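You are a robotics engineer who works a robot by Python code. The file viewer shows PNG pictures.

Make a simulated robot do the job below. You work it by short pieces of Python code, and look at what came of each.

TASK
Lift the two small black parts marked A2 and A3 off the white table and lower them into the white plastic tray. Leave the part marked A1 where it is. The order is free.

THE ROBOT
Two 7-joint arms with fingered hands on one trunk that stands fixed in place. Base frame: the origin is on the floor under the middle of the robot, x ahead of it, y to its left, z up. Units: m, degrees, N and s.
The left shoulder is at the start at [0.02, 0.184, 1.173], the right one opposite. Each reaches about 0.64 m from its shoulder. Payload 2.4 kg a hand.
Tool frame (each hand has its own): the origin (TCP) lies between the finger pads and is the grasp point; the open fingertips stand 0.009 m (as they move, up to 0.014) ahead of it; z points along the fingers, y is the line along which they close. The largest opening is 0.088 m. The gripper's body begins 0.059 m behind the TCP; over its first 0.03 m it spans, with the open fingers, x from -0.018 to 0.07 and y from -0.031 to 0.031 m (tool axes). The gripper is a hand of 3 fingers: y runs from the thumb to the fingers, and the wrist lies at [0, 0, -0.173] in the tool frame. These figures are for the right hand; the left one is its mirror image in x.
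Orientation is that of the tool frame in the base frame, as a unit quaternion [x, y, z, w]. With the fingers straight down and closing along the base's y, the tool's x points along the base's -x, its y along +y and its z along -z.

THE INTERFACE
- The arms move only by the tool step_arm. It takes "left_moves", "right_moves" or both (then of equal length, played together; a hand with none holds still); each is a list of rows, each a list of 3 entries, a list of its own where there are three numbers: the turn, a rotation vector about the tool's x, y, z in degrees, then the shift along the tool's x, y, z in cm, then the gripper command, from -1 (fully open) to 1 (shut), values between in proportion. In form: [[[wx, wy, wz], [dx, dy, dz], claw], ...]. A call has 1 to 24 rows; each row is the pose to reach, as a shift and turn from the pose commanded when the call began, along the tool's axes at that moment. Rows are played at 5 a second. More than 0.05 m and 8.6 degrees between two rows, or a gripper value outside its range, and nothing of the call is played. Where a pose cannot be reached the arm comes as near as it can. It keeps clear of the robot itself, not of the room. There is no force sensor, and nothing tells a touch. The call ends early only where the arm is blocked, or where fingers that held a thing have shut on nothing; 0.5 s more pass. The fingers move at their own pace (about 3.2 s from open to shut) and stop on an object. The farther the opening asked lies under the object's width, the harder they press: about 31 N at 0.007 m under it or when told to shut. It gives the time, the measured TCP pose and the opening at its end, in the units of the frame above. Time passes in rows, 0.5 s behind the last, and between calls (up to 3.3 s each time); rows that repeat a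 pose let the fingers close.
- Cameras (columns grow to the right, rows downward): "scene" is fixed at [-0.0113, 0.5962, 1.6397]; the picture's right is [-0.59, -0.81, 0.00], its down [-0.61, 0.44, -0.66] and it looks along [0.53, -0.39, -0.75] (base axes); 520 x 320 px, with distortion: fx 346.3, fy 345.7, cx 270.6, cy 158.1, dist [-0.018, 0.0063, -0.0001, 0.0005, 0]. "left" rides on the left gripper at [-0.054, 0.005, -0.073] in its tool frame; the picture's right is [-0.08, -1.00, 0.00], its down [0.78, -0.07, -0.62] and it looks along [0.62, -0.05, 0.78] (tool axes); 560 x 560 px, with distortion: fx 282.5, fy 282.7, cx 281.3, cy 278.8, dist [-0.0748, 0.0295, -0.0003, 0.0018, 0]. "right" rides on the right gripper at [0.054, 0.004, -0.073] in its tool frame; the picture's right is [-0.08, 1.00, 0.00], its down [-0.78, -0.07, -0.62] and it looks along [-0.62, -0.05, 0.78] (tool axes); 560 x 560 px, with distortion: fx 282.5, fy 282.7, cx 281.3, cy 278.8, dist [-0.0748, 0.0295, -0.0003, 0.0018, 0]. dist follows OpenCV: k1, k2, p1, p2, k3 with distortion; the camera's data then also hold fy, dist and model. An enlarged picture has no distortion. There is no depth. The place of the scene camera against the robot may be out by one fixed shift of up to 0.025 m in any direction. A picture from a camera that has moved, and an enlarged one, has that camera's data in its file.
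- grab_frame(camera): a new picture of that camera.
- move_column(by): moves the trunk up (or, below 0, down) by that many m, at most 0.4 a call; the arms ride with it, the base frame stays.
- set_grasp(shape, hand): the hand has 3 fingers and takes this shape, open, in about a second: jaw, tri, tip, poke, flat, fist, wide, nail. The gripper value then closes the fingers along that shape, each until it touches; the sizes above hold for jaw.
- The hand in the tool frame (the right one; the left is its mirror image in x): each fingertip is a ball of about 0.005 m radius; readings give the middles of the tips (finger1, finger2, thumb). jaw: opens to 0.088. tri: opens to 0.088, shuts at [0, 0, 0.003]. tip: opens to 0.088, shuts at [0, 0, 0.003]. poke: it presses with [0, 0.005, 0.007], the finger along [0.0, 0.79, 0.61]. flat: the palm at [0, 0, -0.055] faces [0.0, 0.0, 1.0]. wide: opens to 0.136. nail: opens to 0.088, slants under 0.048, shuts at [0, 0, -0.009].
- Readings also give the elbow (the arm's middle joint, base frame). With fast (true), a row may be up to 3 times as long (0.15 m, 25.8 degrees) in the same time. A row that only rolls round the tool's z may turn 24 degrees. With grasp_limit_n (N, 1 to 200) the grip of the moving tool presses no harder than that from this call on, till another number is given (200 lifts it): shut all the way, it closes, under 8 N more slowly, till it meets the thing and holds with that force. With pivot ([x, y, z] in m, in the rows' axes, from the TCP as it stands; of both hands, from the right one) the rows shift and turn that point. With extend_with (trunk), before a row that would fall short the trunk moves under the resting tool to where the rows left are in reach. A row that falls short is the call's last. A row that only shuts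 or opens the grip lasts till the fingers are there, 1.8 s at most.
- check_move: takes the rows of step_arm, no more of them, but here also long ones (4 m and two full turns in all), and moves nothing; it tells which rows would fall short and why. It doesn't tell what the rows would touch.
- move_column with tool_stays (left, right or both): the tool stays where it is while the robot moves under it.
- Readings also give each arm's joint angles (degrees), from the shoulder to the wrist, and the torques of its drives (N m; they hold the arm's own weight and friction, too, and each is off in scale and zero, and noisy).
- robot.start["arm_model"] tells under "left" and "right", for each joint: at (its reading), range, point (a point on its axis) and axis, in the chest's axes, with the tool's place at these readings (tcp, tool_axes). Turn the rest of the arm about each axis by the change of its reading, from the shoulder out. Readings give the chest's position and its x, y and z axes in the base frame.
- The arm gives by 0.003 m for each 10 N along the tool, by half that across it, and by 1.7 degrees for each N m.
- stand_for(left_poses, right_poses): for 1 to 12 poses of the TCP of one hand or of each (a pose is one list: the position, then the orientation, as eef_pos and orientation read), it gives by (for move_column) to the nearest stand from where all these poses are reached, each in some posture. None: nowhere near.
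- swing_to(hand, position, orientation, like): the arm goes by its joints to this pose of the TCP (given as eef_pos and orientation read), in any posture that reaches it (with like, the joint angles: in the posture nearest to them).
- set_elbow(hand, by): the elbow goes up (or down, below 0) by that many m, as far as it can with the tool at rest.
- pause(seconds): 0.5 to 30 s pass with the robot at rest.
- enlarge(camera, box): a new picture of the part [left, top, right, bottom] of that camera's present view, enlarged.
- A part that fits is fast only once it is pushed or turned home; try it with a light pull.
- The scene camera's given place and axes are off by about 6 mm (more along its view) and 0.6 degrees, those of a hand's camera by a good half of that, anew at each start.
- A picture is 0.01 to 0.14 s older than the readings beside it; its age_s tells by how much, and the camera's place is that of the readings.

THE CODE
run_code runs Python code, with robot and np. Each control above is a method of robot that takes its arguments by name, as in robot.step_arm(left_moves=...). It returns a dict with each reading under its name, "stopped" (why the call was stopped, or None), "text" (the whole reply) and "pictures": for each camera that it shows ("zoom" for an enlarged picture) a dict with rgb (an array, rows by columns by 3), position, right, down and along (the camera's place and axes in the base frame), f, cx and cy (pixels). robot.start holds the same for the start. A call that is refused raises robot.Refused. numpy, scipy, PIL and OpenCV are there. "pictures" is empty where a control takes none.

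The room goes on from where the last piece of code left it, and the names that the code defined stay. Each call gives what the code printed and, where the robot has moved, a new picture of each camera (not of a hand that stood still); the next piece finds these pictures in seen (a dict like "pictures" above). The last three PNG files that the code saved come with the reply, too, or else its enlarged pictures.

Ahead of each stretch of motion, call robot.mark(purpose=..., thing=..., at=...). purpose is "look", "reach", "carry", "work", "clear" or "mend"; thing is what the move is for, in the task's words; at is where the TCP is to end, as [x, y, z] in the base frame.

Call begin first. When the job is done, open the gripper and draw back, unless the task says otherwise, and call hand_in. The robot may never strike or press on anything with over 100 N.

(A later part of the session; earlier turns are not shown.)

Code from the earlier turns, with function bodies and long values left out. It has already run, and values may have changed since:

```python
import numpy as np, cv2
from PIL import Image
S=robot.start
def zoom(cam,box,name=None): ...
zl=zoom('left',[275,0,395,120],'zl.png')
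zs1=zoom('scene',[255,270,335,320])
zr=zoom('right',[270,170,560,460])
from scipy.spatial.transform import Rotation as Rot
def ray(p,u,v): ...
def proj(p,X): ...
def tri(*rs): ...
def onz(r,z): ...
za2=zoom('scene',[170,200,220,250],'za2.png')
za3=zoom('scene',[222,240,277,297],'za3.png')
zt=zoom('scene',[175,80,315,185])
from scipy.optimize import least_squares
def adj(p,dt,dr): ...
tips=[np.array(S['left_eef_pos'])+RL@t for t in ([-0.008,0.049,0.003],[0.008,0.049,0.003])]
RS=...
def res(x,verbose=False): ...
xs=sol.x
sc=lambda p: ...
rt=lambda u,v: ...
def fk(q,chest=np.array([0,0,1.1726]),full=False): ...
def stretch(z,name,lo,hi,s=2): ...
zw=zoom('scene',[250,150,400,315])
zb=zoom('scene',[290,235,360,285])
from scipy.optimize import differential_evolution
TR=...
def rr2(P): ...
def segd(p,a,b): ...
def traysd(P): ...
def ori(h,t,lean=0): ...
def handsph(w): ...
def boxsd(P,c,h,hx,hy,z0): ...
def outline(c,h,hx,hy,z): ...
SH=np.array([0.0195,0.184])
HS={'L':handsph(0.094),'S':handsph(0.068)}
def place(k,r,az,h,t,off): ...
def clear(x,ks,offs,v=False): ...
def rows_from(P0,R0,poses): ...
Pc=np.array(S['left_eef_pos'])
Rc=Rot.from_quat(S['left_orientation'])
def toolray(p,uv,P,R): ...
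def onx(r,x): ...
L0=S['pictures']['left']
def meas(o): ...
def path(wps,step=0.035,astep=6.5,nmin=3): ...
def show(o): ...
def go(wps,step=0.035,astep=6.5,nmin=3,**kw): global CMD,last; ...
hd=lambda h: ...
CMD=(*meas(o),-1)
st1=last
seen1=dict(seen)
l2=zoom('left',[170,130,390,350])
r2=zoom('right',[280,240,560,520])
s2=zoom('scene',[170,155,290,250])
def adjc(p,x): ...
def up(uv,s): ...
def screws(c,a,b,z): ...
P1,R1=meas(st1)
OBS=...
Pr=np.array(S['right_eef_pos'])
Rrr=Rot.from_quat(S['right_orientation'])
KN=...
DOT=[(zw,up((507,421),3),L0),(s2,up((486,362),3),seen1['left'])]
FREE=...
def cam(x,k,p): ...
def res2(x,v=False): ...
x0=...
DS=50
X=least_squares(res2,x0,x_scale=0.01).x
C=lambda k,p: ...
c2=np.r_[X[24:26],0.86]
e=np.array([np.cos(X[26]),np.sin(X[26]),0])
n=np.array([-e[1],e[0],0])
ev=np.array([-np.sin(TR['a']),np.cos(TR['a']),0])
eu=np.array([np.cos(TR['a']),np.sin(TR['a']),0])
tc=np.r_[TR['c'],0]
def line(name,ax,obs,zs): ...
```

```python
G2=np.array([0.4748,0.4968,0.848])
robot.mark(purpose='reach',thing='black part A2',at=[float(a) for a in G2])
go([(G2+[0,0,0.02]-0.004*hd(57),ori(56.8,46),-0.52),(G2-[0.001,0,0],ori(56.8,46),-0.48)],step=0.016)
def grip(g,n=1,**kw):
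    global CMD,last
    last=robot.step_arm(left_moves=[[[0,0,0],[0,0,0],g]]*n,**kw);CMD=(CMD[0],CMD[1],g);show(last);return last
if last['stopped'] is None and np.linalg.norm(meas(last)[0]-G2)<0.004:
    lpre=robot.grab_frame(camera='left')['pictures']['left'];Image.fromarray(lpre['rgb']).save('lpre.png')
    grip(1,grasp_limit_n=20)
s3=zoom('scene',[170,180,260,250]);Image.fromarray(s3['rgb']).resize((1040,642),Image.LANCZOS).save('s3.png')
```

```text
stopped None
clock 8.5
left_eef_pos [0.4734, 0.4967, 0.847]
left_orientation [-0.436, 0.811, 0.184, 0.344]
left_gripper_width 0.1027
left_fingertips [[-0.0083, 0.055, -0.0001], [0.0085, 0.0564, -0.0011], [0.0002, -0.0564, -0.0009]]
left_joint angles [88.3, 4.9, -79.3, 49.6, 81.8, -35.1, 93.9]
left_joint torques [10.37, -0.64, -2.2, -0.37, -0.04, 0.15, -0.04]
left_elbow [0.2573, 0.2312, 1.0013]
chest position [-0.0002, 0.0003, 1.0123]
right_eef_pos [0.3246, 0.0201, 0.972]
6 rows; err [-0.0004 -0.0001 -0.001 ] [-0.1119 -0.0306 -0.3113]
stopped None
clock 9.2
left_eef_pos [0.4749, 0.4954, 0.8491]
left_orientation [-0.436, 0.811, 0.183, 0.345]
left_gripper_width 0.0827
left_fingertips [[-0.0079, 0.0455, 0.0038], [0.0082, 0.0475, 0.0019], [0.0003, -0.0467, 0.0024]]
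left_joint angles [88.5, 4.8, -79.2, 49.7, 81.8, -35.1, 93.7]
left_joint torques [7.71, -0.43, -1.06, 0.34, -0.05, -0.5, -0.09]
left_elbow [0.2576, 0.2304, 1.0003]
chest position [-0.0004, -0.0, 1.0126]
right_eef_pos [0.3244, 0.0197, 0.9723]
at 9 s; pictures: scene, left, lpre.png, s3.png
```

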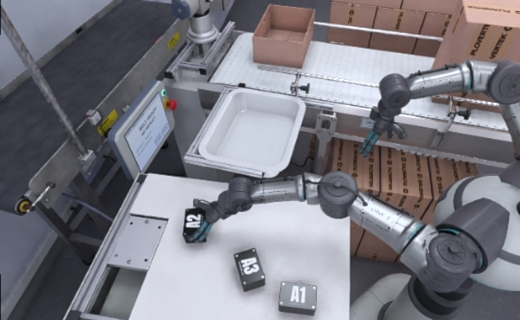

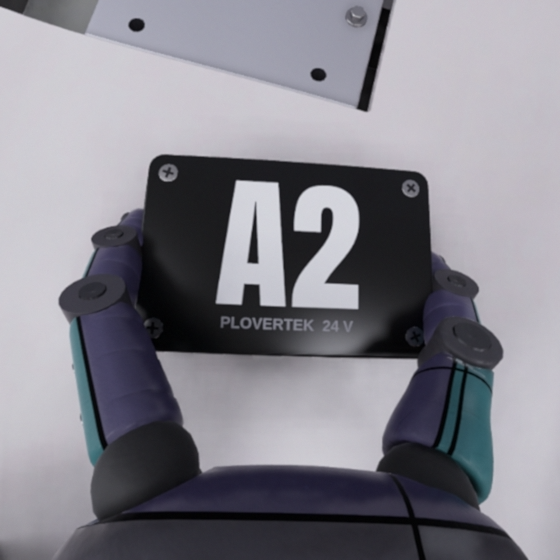

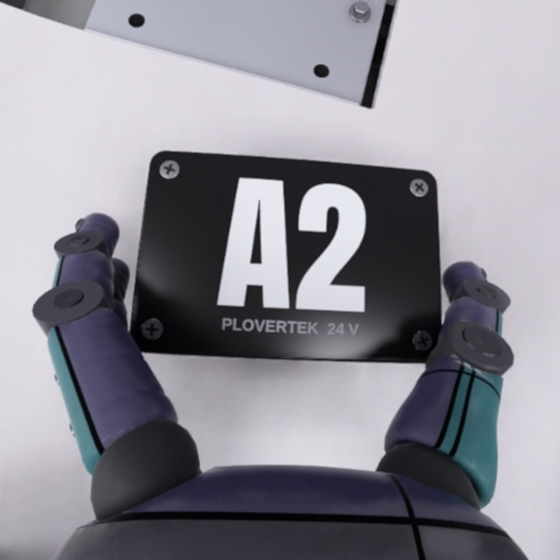

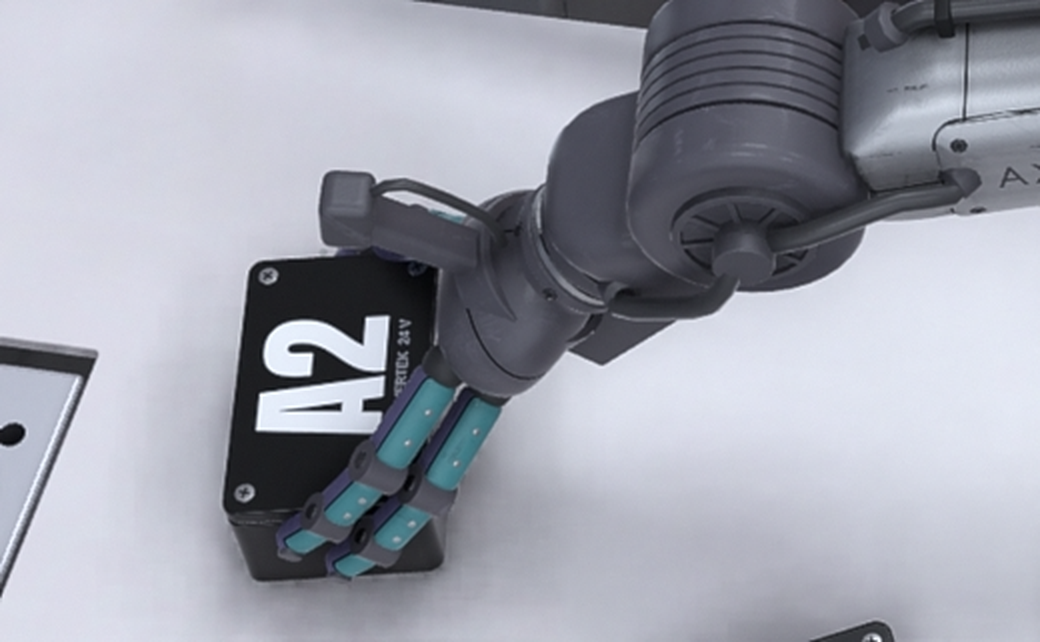

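```python
stg=last;lg=seen['left']
robot.mark(purpose='carry',thing='black part A2',at=[0.595,0.18,0.865])
go([(CMD[0]+[0,0,0.03],ori(56.8,46),1),(np.array([0.482,0.475,0.955]),ori(52,46),1)],step=0.02)
```

```text
stopped stopped in row 7 (left hand): the held thing left the tool; the commanded pose is now the measured one
clock 10.9
left_eef_pos [0.4811, 0.4773, 0.946]
left_orientation [-0.409, 0.825, 0.172, 0.349]
left_gripper_width 0.0651
left_fingertips [[-0.0079, 0.0315, 0.0065], [0.0077, 0.0322, 0.0058], [0.0001, -0.0312, 0.0053]]
left_joint angles [102.4, 1.4, -80.9, 53.4, 75.8, -44.2, 88.3]
left_joint torques [10.19, -0.93, -2.15, -0.63, 0.01, 0.19, -0.05]
left_elbow [0.2532, 0.2163, 1.0619]
chest position [-0.0001, 0.0003, 1.0126]
right_eef_pos [0.3246, 0.02, 0.9722]
8 rows; err [-0.0009  0.0023 -0.009 ] [-0.2078  0.0385  0.6996]
at 11 s; pictures: scene, left
```

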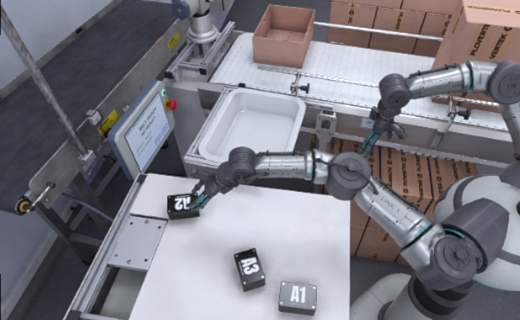

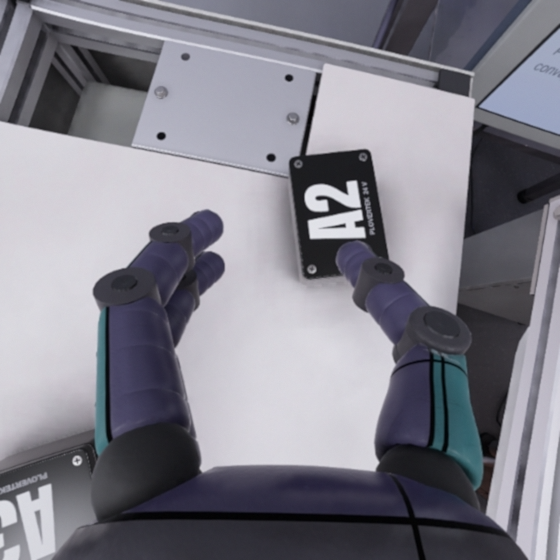

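```python
g=robot.grab_frame(camera='left');print(g['text']);l3f=g['pictures']['left']
l3=zoom('left',[250,120,430,300]);Image.fromarray(l3['rgb']).resize((1120,1120),Image.LANCZOS).save('l3.png')
s4=zoom('scene',[155,180,215,230]);Image.fromarray(s4['rgb']).resize((1040,642),Image.LANCZOS).save('s4.png')
```

```text
taken
at 13 s; pictures: l3.png, s4.png
```

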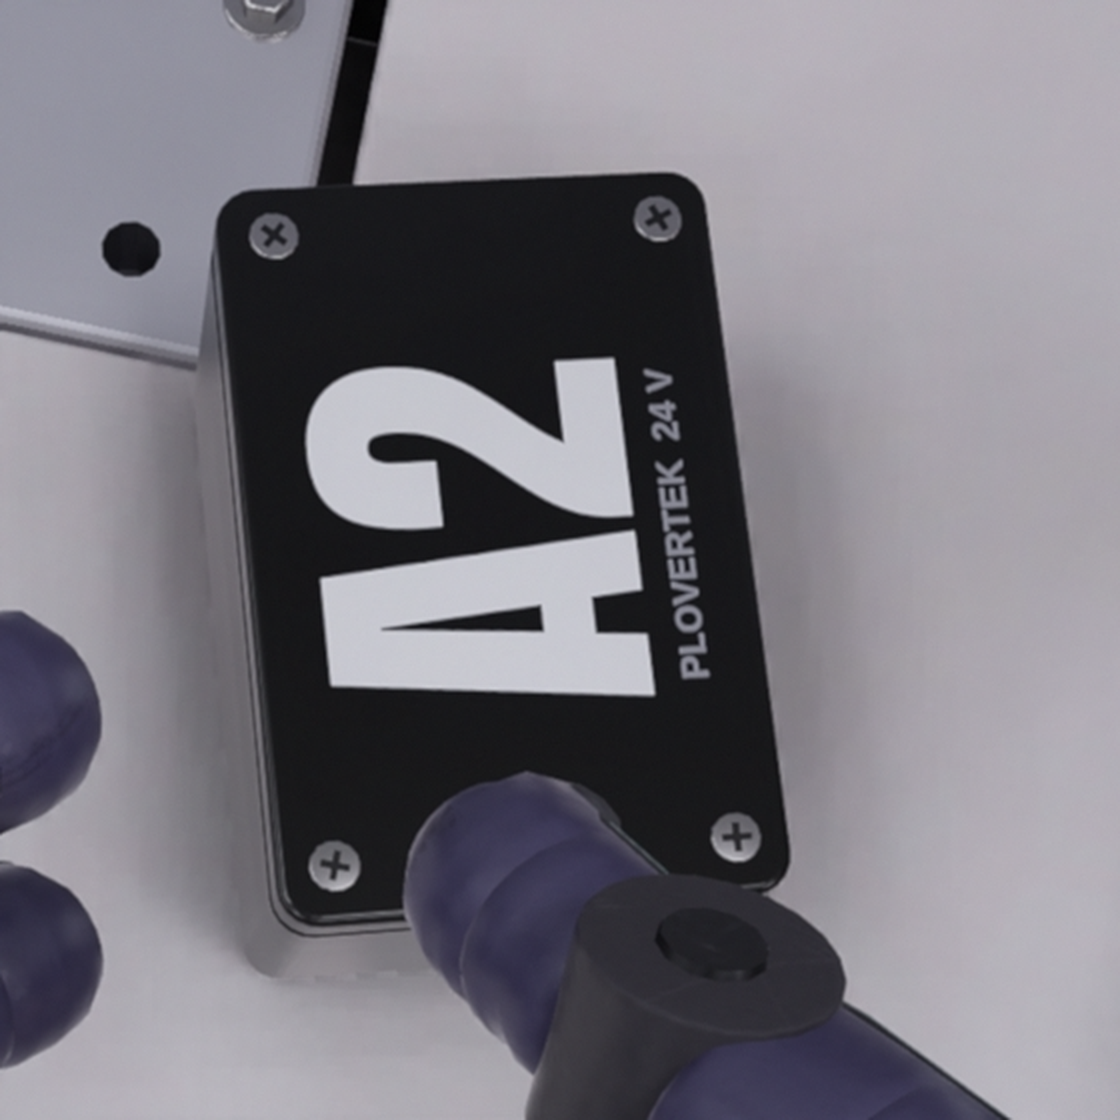

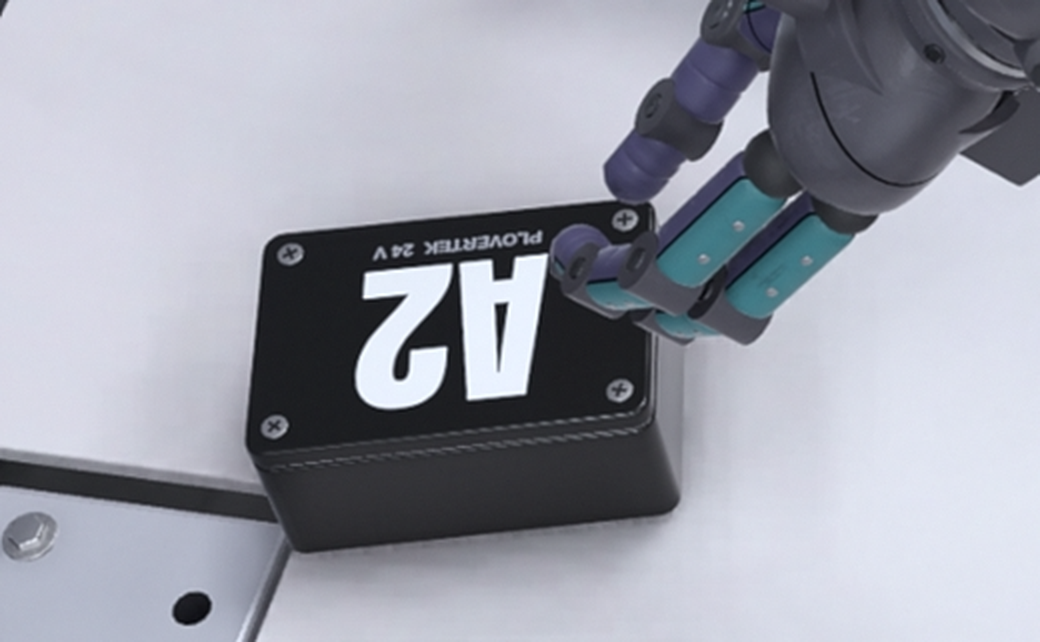

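```python
for k,p,uvs in(('l',l3,[(335,865),(274,236),(657,218),(736,837)]),('s',s4,[(619,390),(274,427),(290,254),(624,219)])):
    P=np.array([onz(ray(C(k,p),*up(q,2)),X[20]) for q in uvs]);d=np.roll(P,-1,0)-P
    print(P.mean(0),np.linalg.norm(d,axis=1),np.degrees(np.arctan2(d[:,1],d[:,0])))
    if k=='l':cA2=P.mean(0);hA2=np.degrees(np.arctan2(*(d[0]-d[2])[[1,0]]))
def wr(P,R,zs=1.0126): return np.linalg.norm(np.array(P)+R.apply([0,0,-0.173])-np.r_[SH,zs])
for t in(46,50,55,60,65):
    print(t,[[round(wr(np.r_[cA2[:2],0.846]-off*hd(hA2),ori(hA2-dh,t)),4).item() for off in(0,0.01,0.02,0.025)] for dh in(0,8)])
```

```text
[0.5452 0.506  0.8606] [0.0702 0.043  0.0704 0.043 ] [  60.805   -28.9837 -119.1603  150.7183]
[0.543  0.5056 0.8606] [0.0699 0.0427 0.0697 0.0427] [  60.9622  -29.1981 -119.0131  150.9924]
46 [[0.5137, 0.5057, 0.4978, 0.4938], [0.5047, 0.4965, 0.4884, 0.4844]]
50 [[0.5081, 0.5002, 0.4923, 0.4884], [0.4984, 0.4903, 0.4823, 0.4783]]
55 [[0.5023, 0.4945, 0.4867, 0.4829], [0.4918, 0.4838, 0.4758, 0.4719]]
60 [[0.4978, 0.4901, 0.4824, 0.4786], [0.4866, 0.4787, 0.4708, 0.4669]]
65 [[0.4948, 0.4871, 0.4796, 0.4758], [0.483, 0.4751, 0.4673, 0.4634]]
at 13 s; pictures: none, as the robot has not moved
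```

```python
for zs in(1.0126,0.9726,0.955):
  for t in(58,62,66):
    print(zs,t,[[round(wr(np.r_[cA2[:2],0.846]-off*hd(hA2),ori(hA2-dh,t),zs),4).item() for off in(0.02,0.025)] for dh in(6,10,14)])
TR.update(c=(tc+0.003*ev+0.001*eu)[:2],hu=0.147,hv=0.113,rim=0.904,floor=0.839)
def handsph(w):
    L=[]
    for x,s in((0.008,1),(-0.008,1),(0,-1)):
        a=np.array([x,s*(w/2+0.005),0.005,0.006]);k=np.array([x,s*(w/2+0.009),-0.009,0.007]);m=np.array([x,s*0.040,-0.033,0.009]);b=np.array([x,s*0.021,-0.059,0.009])
        L+=[a,k,(k+m)/2,m,(2*m+b)/3,(m+2*b)/3,b]
    for z in(-0.07,-0.085):
        for y in(-0.014,0,0.014):L.append([0,y,z,0.019])
    for z in np.linspace(-0.074,-0.105,5):
        for y in(-0.003,0.003):L.append([0.0345,y,z,0.003])
    L+=[[0,0,-0.11,0.026],[0,0,-0.135,0.033],[0,0,-0.173,0.046],[-0.058,0.005,-0.085,0.014]]
    return np.array(L)
HS['S']=handsph(0.068)
for t1,t2 in(((35,46),(38,46)),((35,50),(38,50)),((35,50),(20,35))):
  for seed in (1,2,3):
    s=differential_evolution(clear,[(0.456,0.457),(-15,20),(-50,40),t1,(0.456,0.457),(-15,20),(-50,40),t2],args=(('S','S'),(0.006,0.006)),maxiter=90,popsize=9,seed=seed,polish=False)
    clear(s.x,('S','S'),(0.006,0.006),True)
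im=cv2.resize(zt['rgb'],None,fx=3,fy=3,interpolation=cv2.INTER_CUBIC).copy()
def rimpts():
    L=[]
    for su,sv,a0 in((1,1,0),(-1,1,90),(-1,-1,180),(1,-1,270)):
        for a in np.radians(np.linspace(a0,a0+90,8)):
            L.append(np.r_[TR['c'],TR['rim']]+eu*(su*(TR['hu']-TR['rad'])+TR['rad']*np.cos(a))+ev*(sv*(TR['hv']-TR['rad'])+TR['rad']*np.sin(a)))
    return np.array(L)
cv2.polylines(im,[np.array([proj(C('s',zt),p)*3+1 for p in rimpts()]).astype(np.int32)],True,(255,0,0),1);Image.fromarray(im).save('ov.png')
```

```text
1.0126 58 [[0.4752, 0.4713], [0.4703, 0.4663], [0.4662, 0.4621]]
1.0126 62 [[0.4719, 0.468], [0.4667, 0.4628], [0.4624, 0.4584]]
1.0126 66 [[0.4696, 0.4658], [0.4642, 0.4603], [0.4597, 0.4558]]
0.9726 58 [[0.4705, 0.4666], [0.4656, 0.4616], [0.4614, 0.4574]]
0.9726 62 [[0.4663, 0.4624], [0.4611, 0.4571], [0.4567, 0.4527]]
0.9726 66 [[0.4631, 0.4592], [0.4576, 0.4537], [0.4531, 0.4491]]
0.955 58 [[0.4696, 0.4656], [0.4646, 0.4606], [0.4604, 0.4564]]
0.955 62 [[0.4649, 0.461], [0.4597, 0.4557], [0.4553, 0.4513]]
0.955 66 [[0.4612, 0.4574], [0.4558, 0.4518], [0.4512, 0.4472]]
('S', 'S') (0.006, 0.006) [  0.457   8.971   2.434  45.991   0.457   3.108 -17.619  45.974] 
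   [0.5951 0.2605 0.863 ] [0.5943 0.1711 0.863 ] [0.0061 0.0129 0.006  0.0094 0.0061 0.024  0.025 ]
('S', 'S') (0.006, 0.006) [  0.457   8.853   2.96   45.855   0.457   3.194 -17.871  45.961] 
   [0.595  0.2607 0.863 ] [0.5941 0.1713 0.863 ] [0.0059 0.0127 0.0059 0.0094 0.0059 0.0236 0.0245]
('S', 'S') (0.006, 0.006) [  0.457   3.227 -17.51   45.829   0.457   5.596  15.192  45.999] 
   [0.5938 0.1724 0.863 ] [0.5944 0.2612 0.863 ] [0.0064 0.0098 0.0064 0.0156 0.0064 0.0164 0.0164]
('S', 'S') (0.006, 0.006) [  0.457   3.71  -18.388  46.345   0.457   7.404   9.352  49.924] 
   [0.5943 0.1741 0.863 ] [0.6032 0.2644 0.863 ] [0.0077 0.0114 0.0077 0.0167 0.0077 0.0206 0.0206]
('S', 'S') (0.006, 0.006) [  0.457   8.572   5.374  49.844   0.457   4.005 -19.579  49.991] 
   [0.6027 0.2645 0.863 ] [0.6    0.1715 0.863 ] [0.007  0.0152 0.007  0.0146 0.007  0.0251 0.0253]
('S', 'S') (0.006, 0.006) [  0.457   3.842 -18.971  47.117   0.457   6.29   13.354  49.941] 
   [0.5952 0.1734 0.863 ] [0.6025 0.2646 0.863 ] [0.0076 0.0119 0.0076 0.0173 0.0076 0.0194 0.0194]
('S', 'S') (0.006, 0.006) [  0.457   3.215 -16.996  49.899   0.457   9.405  -9.046  34.188] 
   [0.6022 0.1709 0.863 ] [0.5662 0.2434 0.863 ] [0.0062 0.0153 0.0062 0.0067 0.0064 0.0077 0.0063]
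('S', 'S') (0.006, 0.006) [  0.457   3.276 -18.407  49.949   0.456   2.246  21.072  25.405] 
   [0.6014 0.1683 0.863 ] [0.5447 0.2286 0.863 ] [0.0055 0.0134 0.0054 0.007  0.0054 0.0074 0.0056]
('S', 'S') (0.006, 0.006) [  0.457   3.439 -18.165  49.959   0.457   9.315  -8.706  34.141] 
   [0.6014 0.1701 0.863 ] [0.566  0.2432 0.863 ] [0.0062 0.0144 0.0062 0.0068 0.0062 0.0082 0.0065]
at 13 s; pictures: ov.png
```

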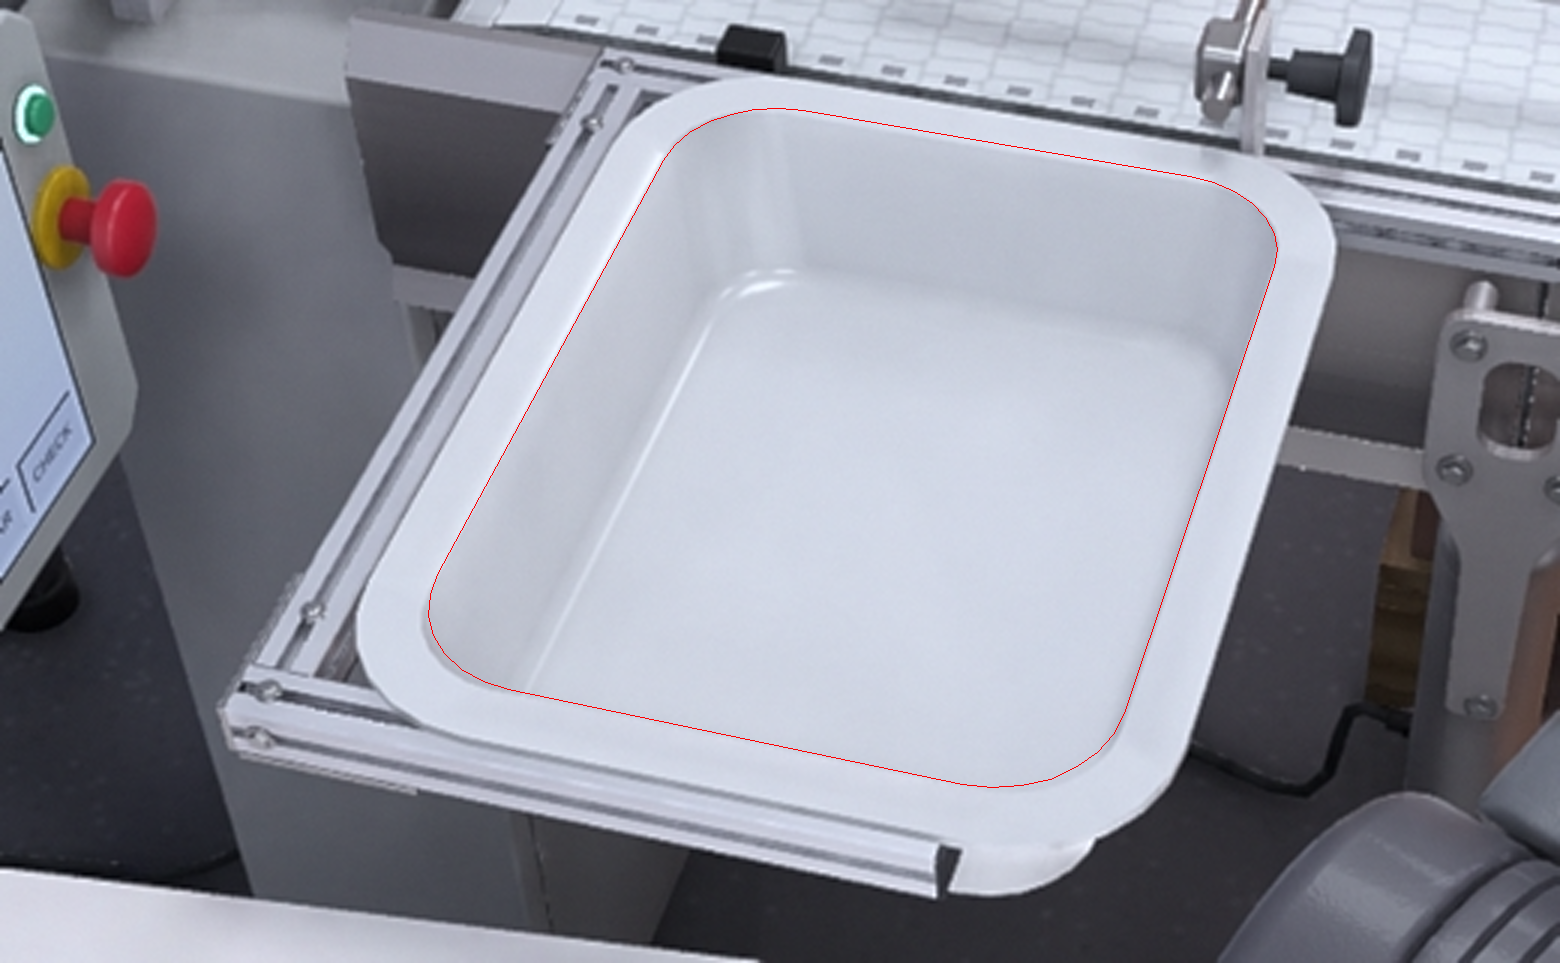

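```python
cA2=np.array([0.5447,0.506,0.846]);E=cA2-0.024*hd(hA2);RE=ori(hA2-10,63)
robot.mark(purpose='mend',thing='black part A2',at=[float(a) for a in E])
o=robot.move_column(by=-0.045);show(o)
gw=lambda w:1-2*w/0.136
CMD=(*meas(o),gw(o['left_gripper_width']))
print(wr(E,RE,o['chest position'][2]))
go([(E-0.035*hd(58)+[0,0,0.014],RE,gw(0.08)),(E,RE,gw(0.08))],step=0.012,astep=3)
s5=zoom('scene',[150,160,260,240]);Image.fromarray(s5['rgb']).resize((1040,642),Image.LANCZOS).save('s5.png')
```

```text
stopped None
clock 14.3
left_eef_pos [0.4808, 0.4791, 0.9015]
left_orientation [-0.409, 0.825, 0.172, 0.349]
left_gripper_width 0.0
left_fingertips [[-0.0076, -0.0022, 0.0018], [0.0082, -0.004, 0.0009], [0.0002, 0.0048, -0.0019]]
left_joint angles [102.5, 1.4, -81.0, 53.5, 75.9, -44.3, 88.1]
left_joint torques [9.45, -1.1, -1.99, -0.53, 0.1, 0.38, -0.04]
left_elbow [0.2542, 0.2155, 1.015]
chest position [-0.0008, -0.0003, 0.9671]
right_eef_pos [0.3247, 0.0197, 0.9297]
0.45599480485498284
stopped None
clock 17.2
left_eef_pos [0.5337, 0.4832, 0.8452]
left_orientation [-0.367, 0.769, 0.228, 0.471]
left_gripper_width 0.0694
left_fingertips [[-0.0084, 0.0418, 0.0042], [0.0079, 0.0422, 0.0045], [-0.0001, -0.0429, 0.0032]]
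left_joint angles [83.9, 6.4, -90.4, 34.7, 72.7, -24.4, 114.1]
left_joint torques [10.51, 0.18, -1.76, 0.16, -0.02, 0.27, -0.04]
left_elbow [0.2524, 0.2355, 0.9429]
chest position [-0.0008, -0.0003, 0.9671]
right_eef_pos [0.3247, 0.0197, 0.9292]
12 rows; err [ 0.0007 -0.0018 -0.0008] [0.2636 0.1516 0.3765]
at 17 s; pictures: scene, right, left, s5.png
```

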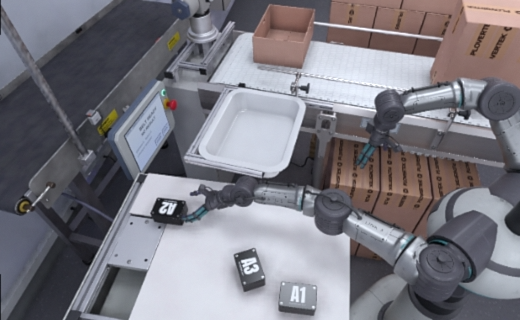

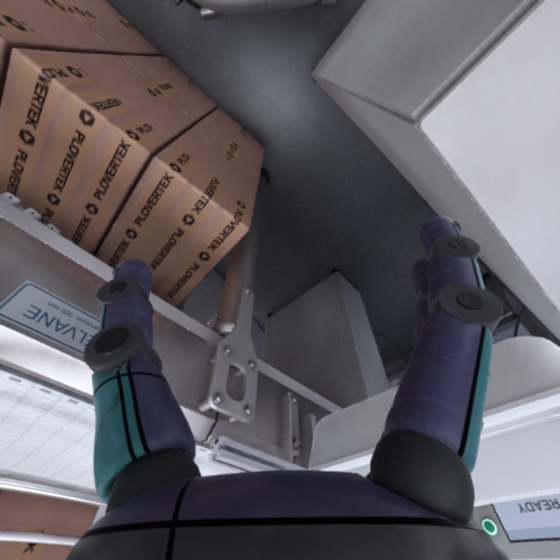

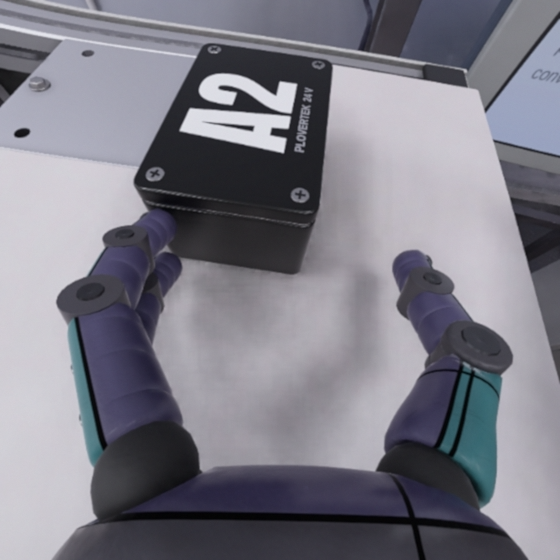

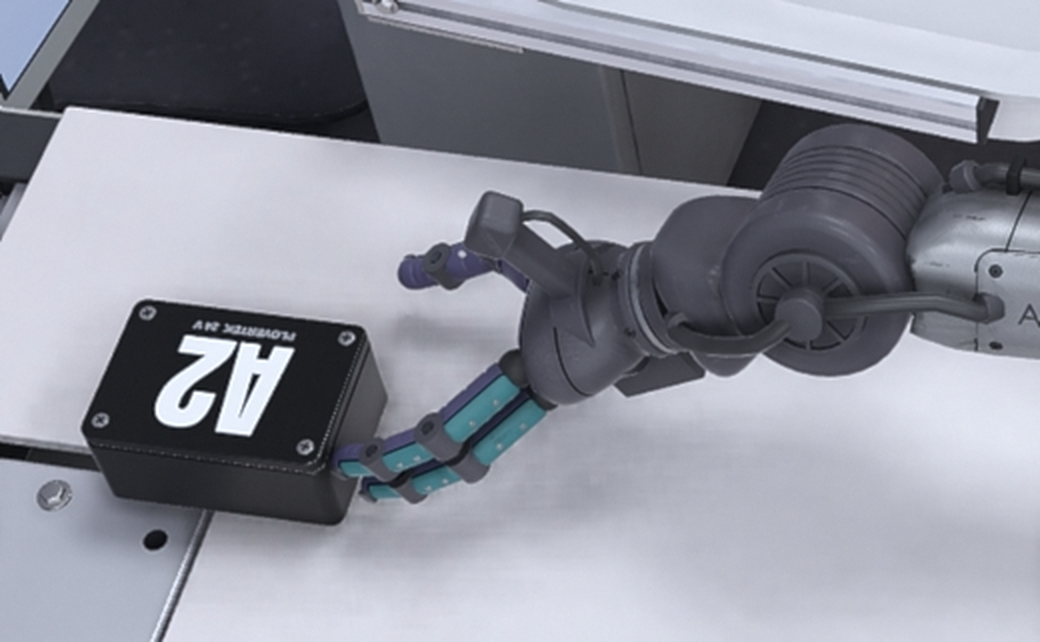

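```python
st5=last
l6=zoom('left',[110,20,370,280]);Image.fromarray(l6['rgb']).resize((1120,1120),Image.LANCZOS).save('l6.png')
s6=zoom('scene',[140,180,215,235]);Image.fromarray(s6['rgb']).resize((1560,963),Image.LANCZOS).save('s6.png')
l6f=robot.grab_frame(camera='left')['pictures']['left'];Image.fromarray(l6f['rgb']).save('l6f.png')
def partpose(k,p,uvs,s):
    P=np.array([onz(ray(C(k,p),*up(q,s)),X[20]) for q in uvs]);d=np.roll(P,-1,0)-P
    print(P.mean(0),np.linalg.norm(d,axis=1),np.degrees(np.arctan2(d[:,1],d[:,0])))
    return P.mean(0),np.degrees(np.arctan2(*(d[0]-d[2])[[1,0]]))
partpose('s',s5,[(305,447),(100,420),(148,313),(346,338)],2)
partpose('l',seen['left'],[(155,174),(213,50),(318,66),(301,195)],1)
print(robot.check_move(left_moves=[[[0,0,0],[0,0,0],gw(0.08)]])['text'])
```

```text
[0.5549 0.5338 0.8606] [0.07   0.0426 0.0695 0.0427] [  45.2905  -45.1997 -134.6512  135.4367]
[0.5549 0.5348 0.8606] [0.0705 0.0437 0.0698 0.0437] [  45.5299  -45.5457 -134.5321  135.3105]
every row is in reach
left fingertips at the last pose, as now bent (base frame): [[0.502, 0.517, 0.852], [0.497, 0.512, 0.837], [0.569, 0.457, 0.845]]
at 17 s; pictures: scene, left, l6.png, s6.png, l6f.png
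```

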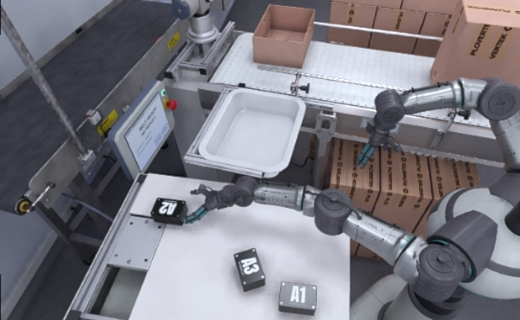

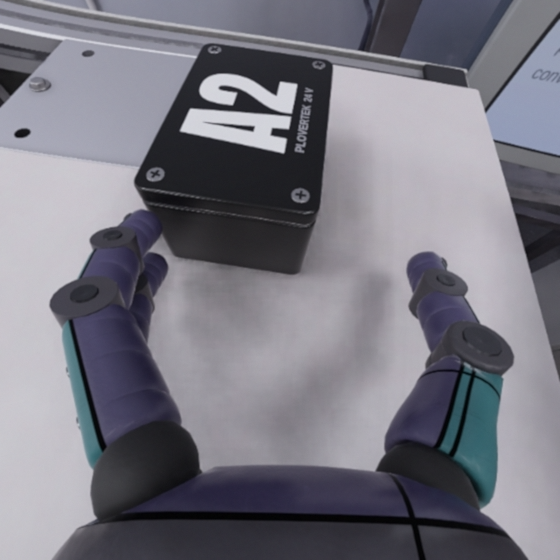

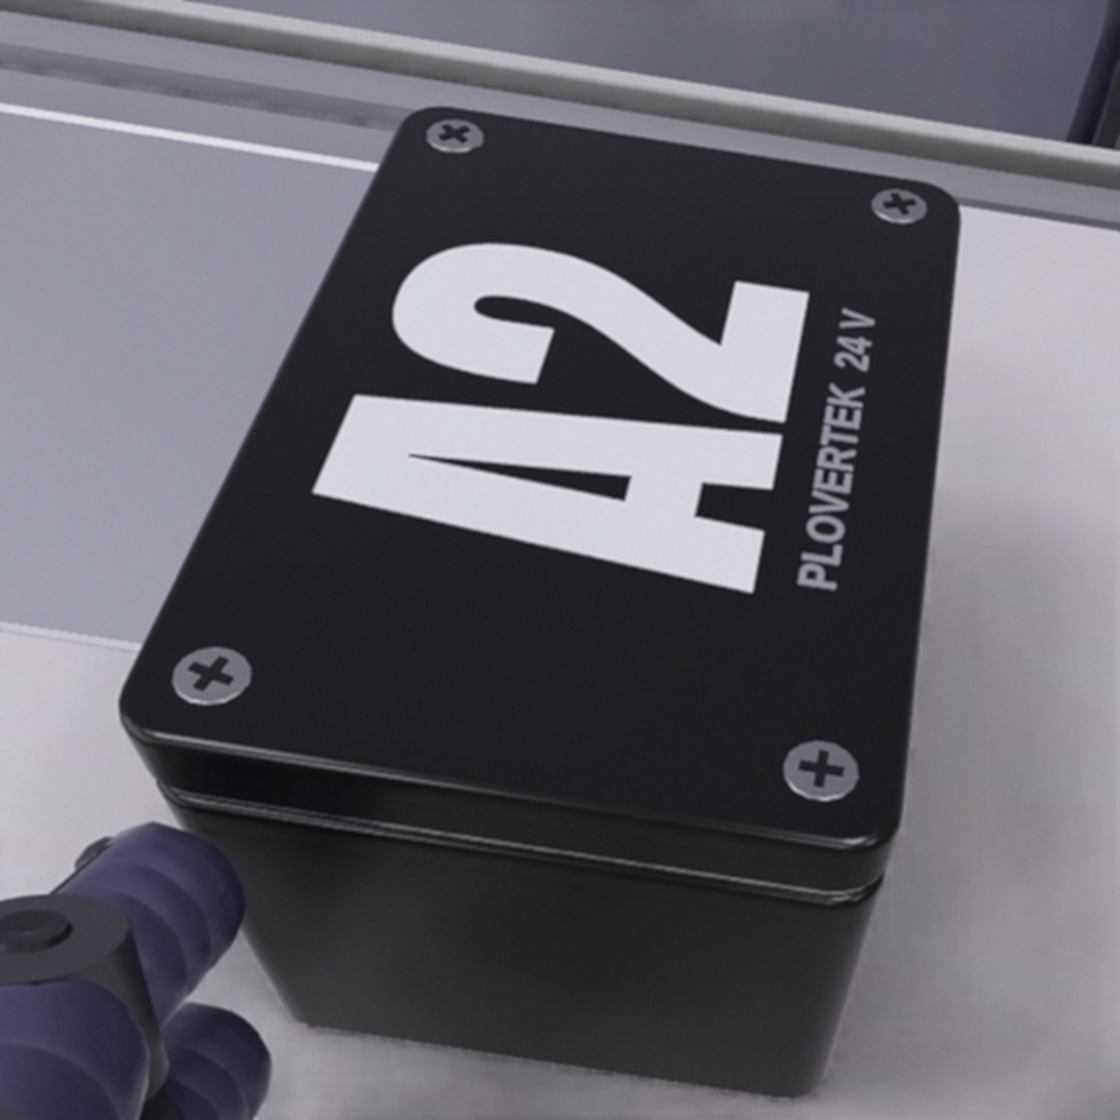

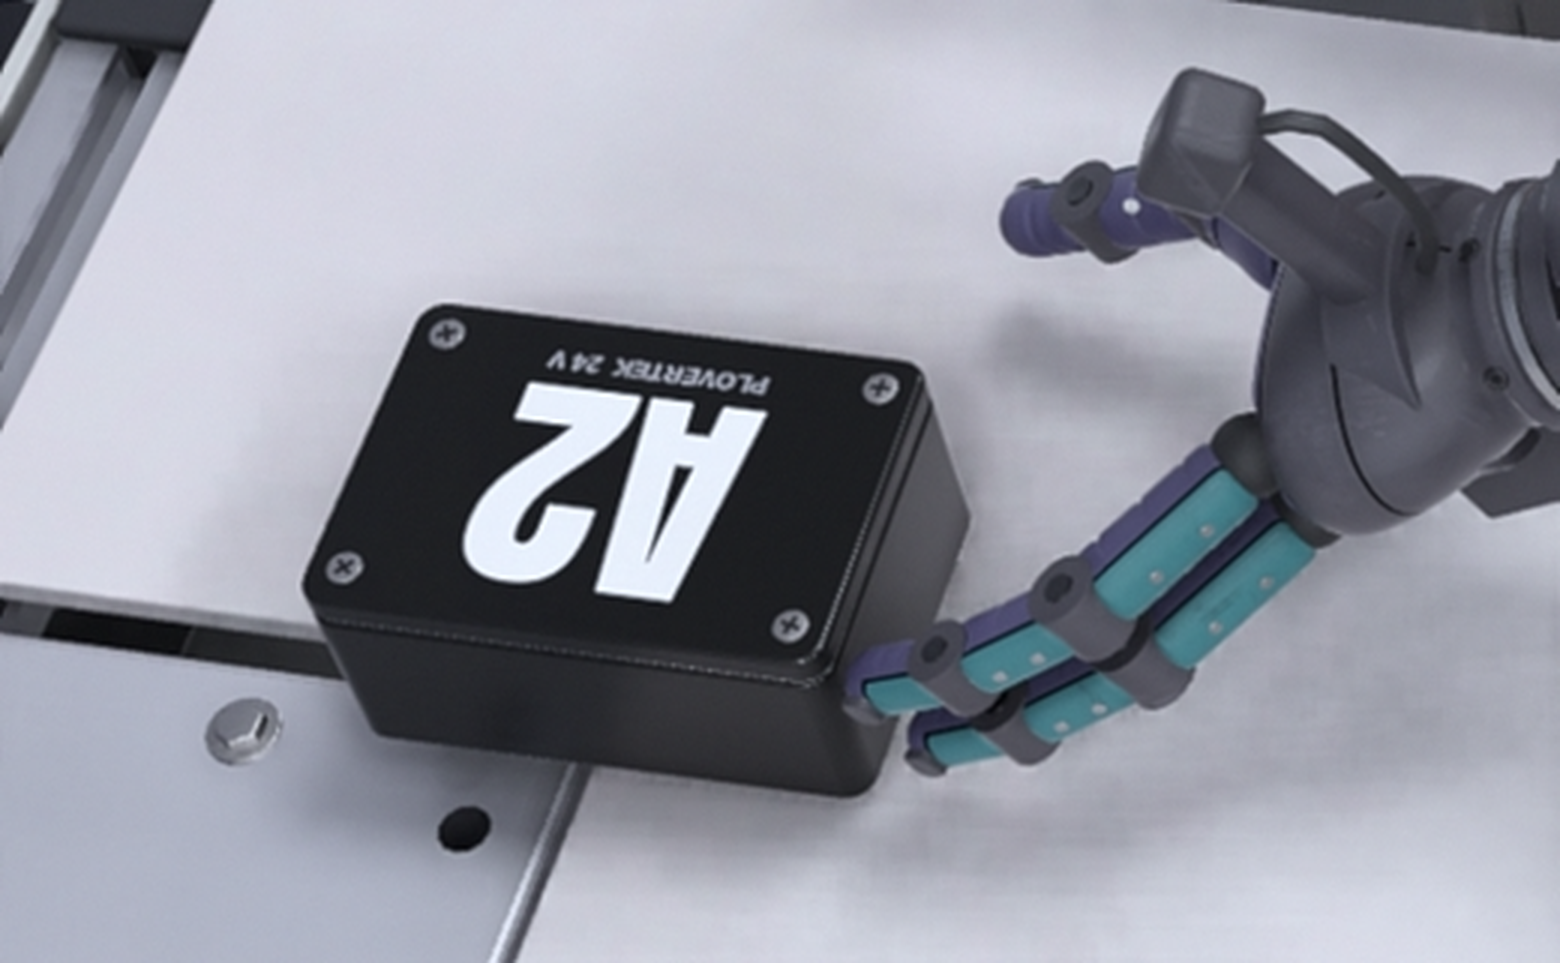

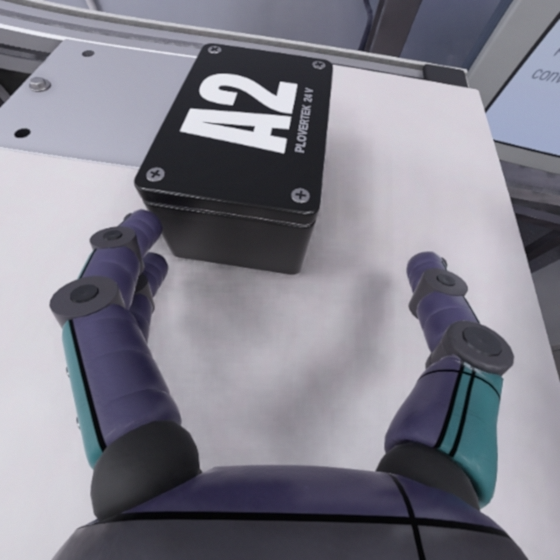

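```python
c_,h_=partpose('l',l6,[(211,675),(455,134),(899,205),(821,769)],2);partpose('s',s6,[(790,626),(344,567),(447,333),(880,388)],3)
cA2=np.array([0.5549,0.5345,0.8455]);hA2=45.4
E=cA2-0.029*hd(hA2);RE=ori(hA2-2.5,68);print(wr(E,RE,0.9672))
wps=[(CMD[0]-0.008*hd(hA2)+0.008*hd(hA2+90),ori(47,65.5),gw(0.08)),(cA2-0.057*hd(hA2),RE,gw(0.08)),(E,RE,gw(0.08))]
H8=handsph(0.08)
cl=[(boxsd(P+R.apply(H8[:,:3]),cA2,hA2,0.041,0.0275,0.824)-H8[:,3]).min() for P,R,g in [CMD]+path([CMD]+wps,0.008,2.5)];print(np.array(cl))
robot.mark(purpose='mend',thing='black part A2',at=[float(a) for a in E])
if min(cl[2:])>0.002 and cl[1]>=cl[0]-0.0005:
    go(wps,step=0.008,astep=2.5)
    s5=zoom('scene',[140,160,250,240]);Image.fromarray(s5['rgb']).resize((1040,642),Image.LANCZOS).save('s5.png')
```

```text
[0.5553 0.5352 0.8606] [0.0713 0.0434 0.0711 0.0435] [  45.2038  -44.9516 -134.7707  135.32  ]
[0.5551 0.5338 0.8606] [0.0698 0.0427 0.0697 0.0427] [  45.2547  -44.7944 -134.7001  135.3432]
0.4582171773363127
[-0.0002  0.0009  0.0034  0.0068  0.0094  0.0121  0.0123  0.009   0.0092
  0.0106  0.0099]
stopped None
clock 19.9
left_eef_pos [0.5336, 0.5121, 0.8449]
left_orientation [-0.304, 0.771, 0.206, 0.52]
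left_gripper_width 0.079
left_fingertips [[-0.0075, 0.0457, 0.003], [0.0075, 0.0454, 0.0038], [0.0005, -0.0458, 0.0031]]
left_joint angles [89.3, 14.2, -65.0, 33.4, 83.3, -8.4, 75.2]
left_joint torques [9.8, 0.06, -1.68, -1.38, 0.06, 0.22, -0.03]
left_elbow [0.2476, 0.2646, 0.9531]
chest position [-0.0003, -0.0012, 0.9686]
right_eef_pos [0.3246, 0.0197, 0.9295]
10 rows; err [-0.0009 -0.0018 -0.0006] [0.0824 0.0371 0.1956]
at 20 s; pictures: scene, left, s5.png
```

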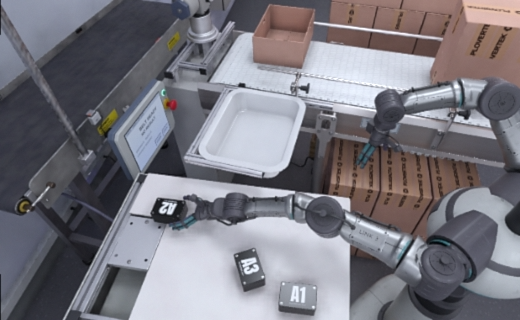

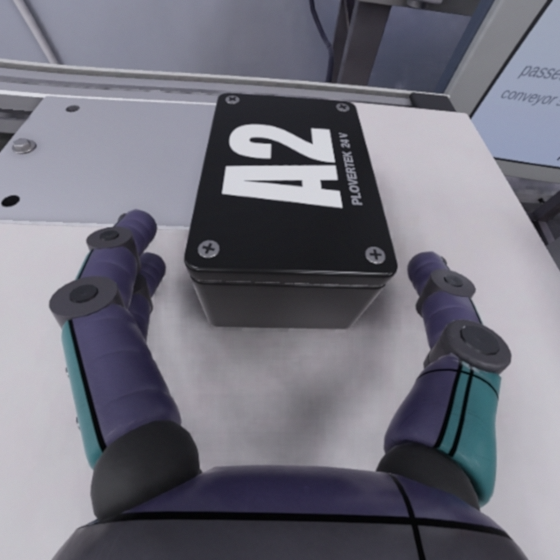

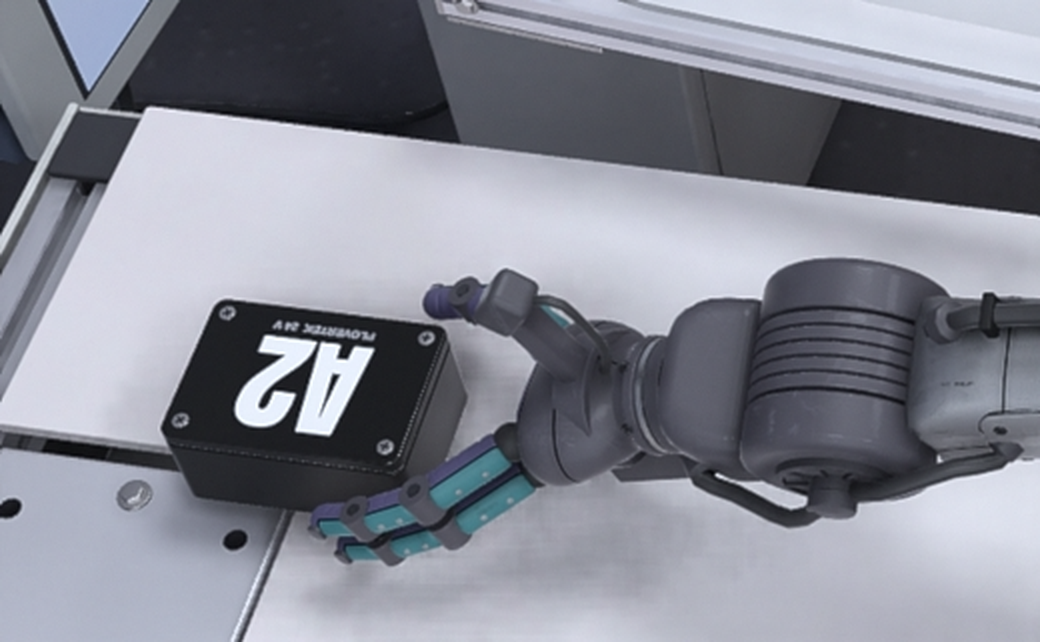

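```python
grip(1,grasp_limit_n=12)
s5=zoom('scene',[140,160,250,240]);Image.fromarray(s5['rgb']).resize((1040,642),Image.LANCZOS).save('s5.png')
```

```text
stopped None
clock 21.9
left_eef_pos [0.5336, 0.5121, 0.8446]
left_orientation [-0.304, 0.773, 0.205, 0.518]
left_gripper_width 0.049
left_fingertips [[-0.0081, 0.0292, 0.0031], [0.0082, 0.029, 0.0039], [0.0004, -0.0325, 0.0024]]
left_joint angles [89.2, 14.2, -65.0, 33.4, 83.5, -8.4, 75.1]
left_joint torques [10.25, -0.37, -1.56, -1.15, 0.04, 0.37, -0.01]
left_elbow [0.2476, 0.2646, 0.9531]
chest position [-0.0002, -0.0012, 0.9685]
right_eef_pos [0.3248, 0.0196, 0.9268]
at 22 s; pictures: scene, left, s5.png
```

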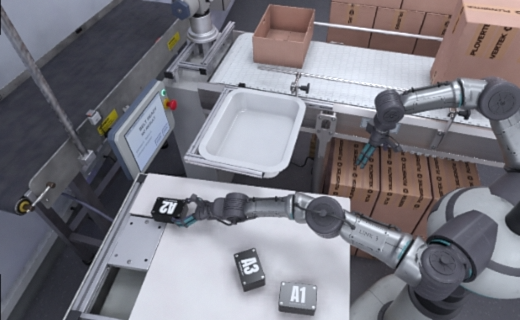

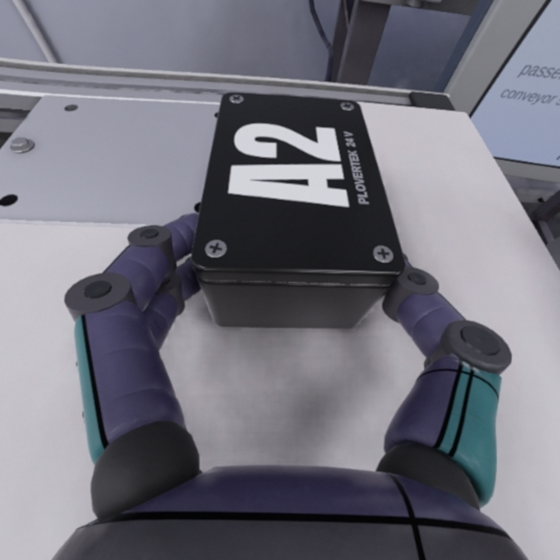

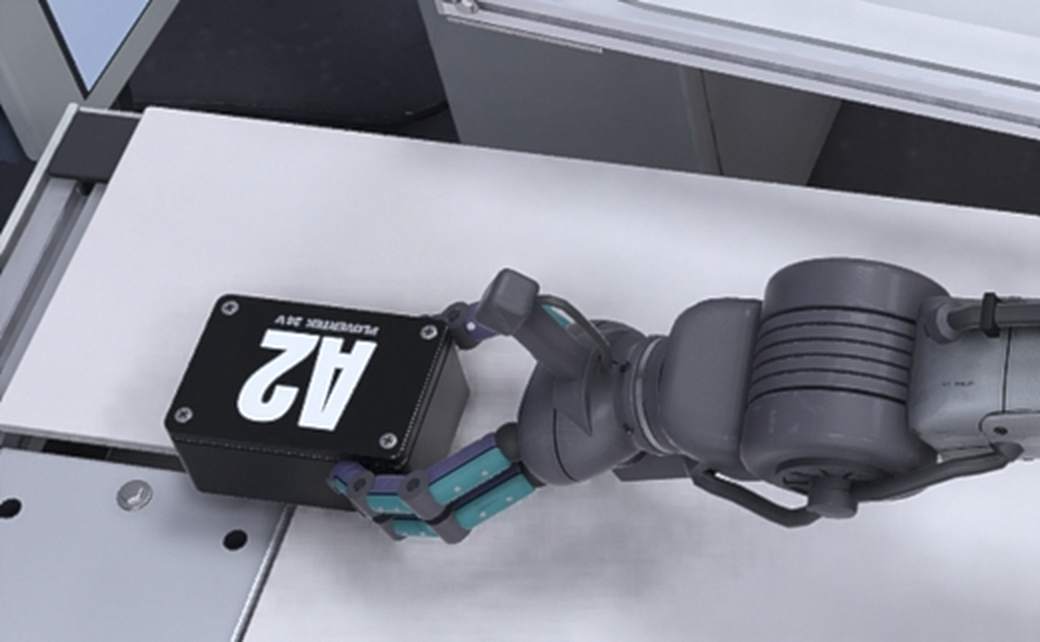

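```python
E2=CMD[0]-0.075*hd(45)+[0,0,0.0005]
robot.mark(purpose='mend',thing='black part A2',at=[float(a) for a in E2])
go([(E2,CMD[1],1)],step=0.009)
s7=zoom('scene',[160,170,270,250]);Image.fromarray(s7['rgb']).resize((1040,642),Image.LANCZOS).save('s7.png')
```

```text
stopped None
clock 24.5
left_eef_pos [0.4801, 0.4603, 0.8446]
left_orientation [-0.304, 0.773, 0.205, 0.518]
left_gripper_width 0.0486
left_fingertips [[-0.0081, 0.0292, 0.0031], [0.0077, 0.028, 0.0037], [0.0004, -0.0325, 0.0024]]
left_joint angles [86.1, -12.5, -82.1, 80.4, 151.4, -27.5, 23.8]
left_joint torques [10.66, -0.45, -2.79, -0.14, 0.11, 0.27, 0.0]
left_elbow [0.2606, 0.1587, 0.9489]
chest position [0.0002, -0.0005, 0.9683]
right_eef_pos [0.3248, 0.0196, 0.9268]
11 rows; err [-0.0014 -0.0005 -0.0014] [-0.1224  0.2984  0.1133]
at 25 s; pictures: scene, left, s7.png
```

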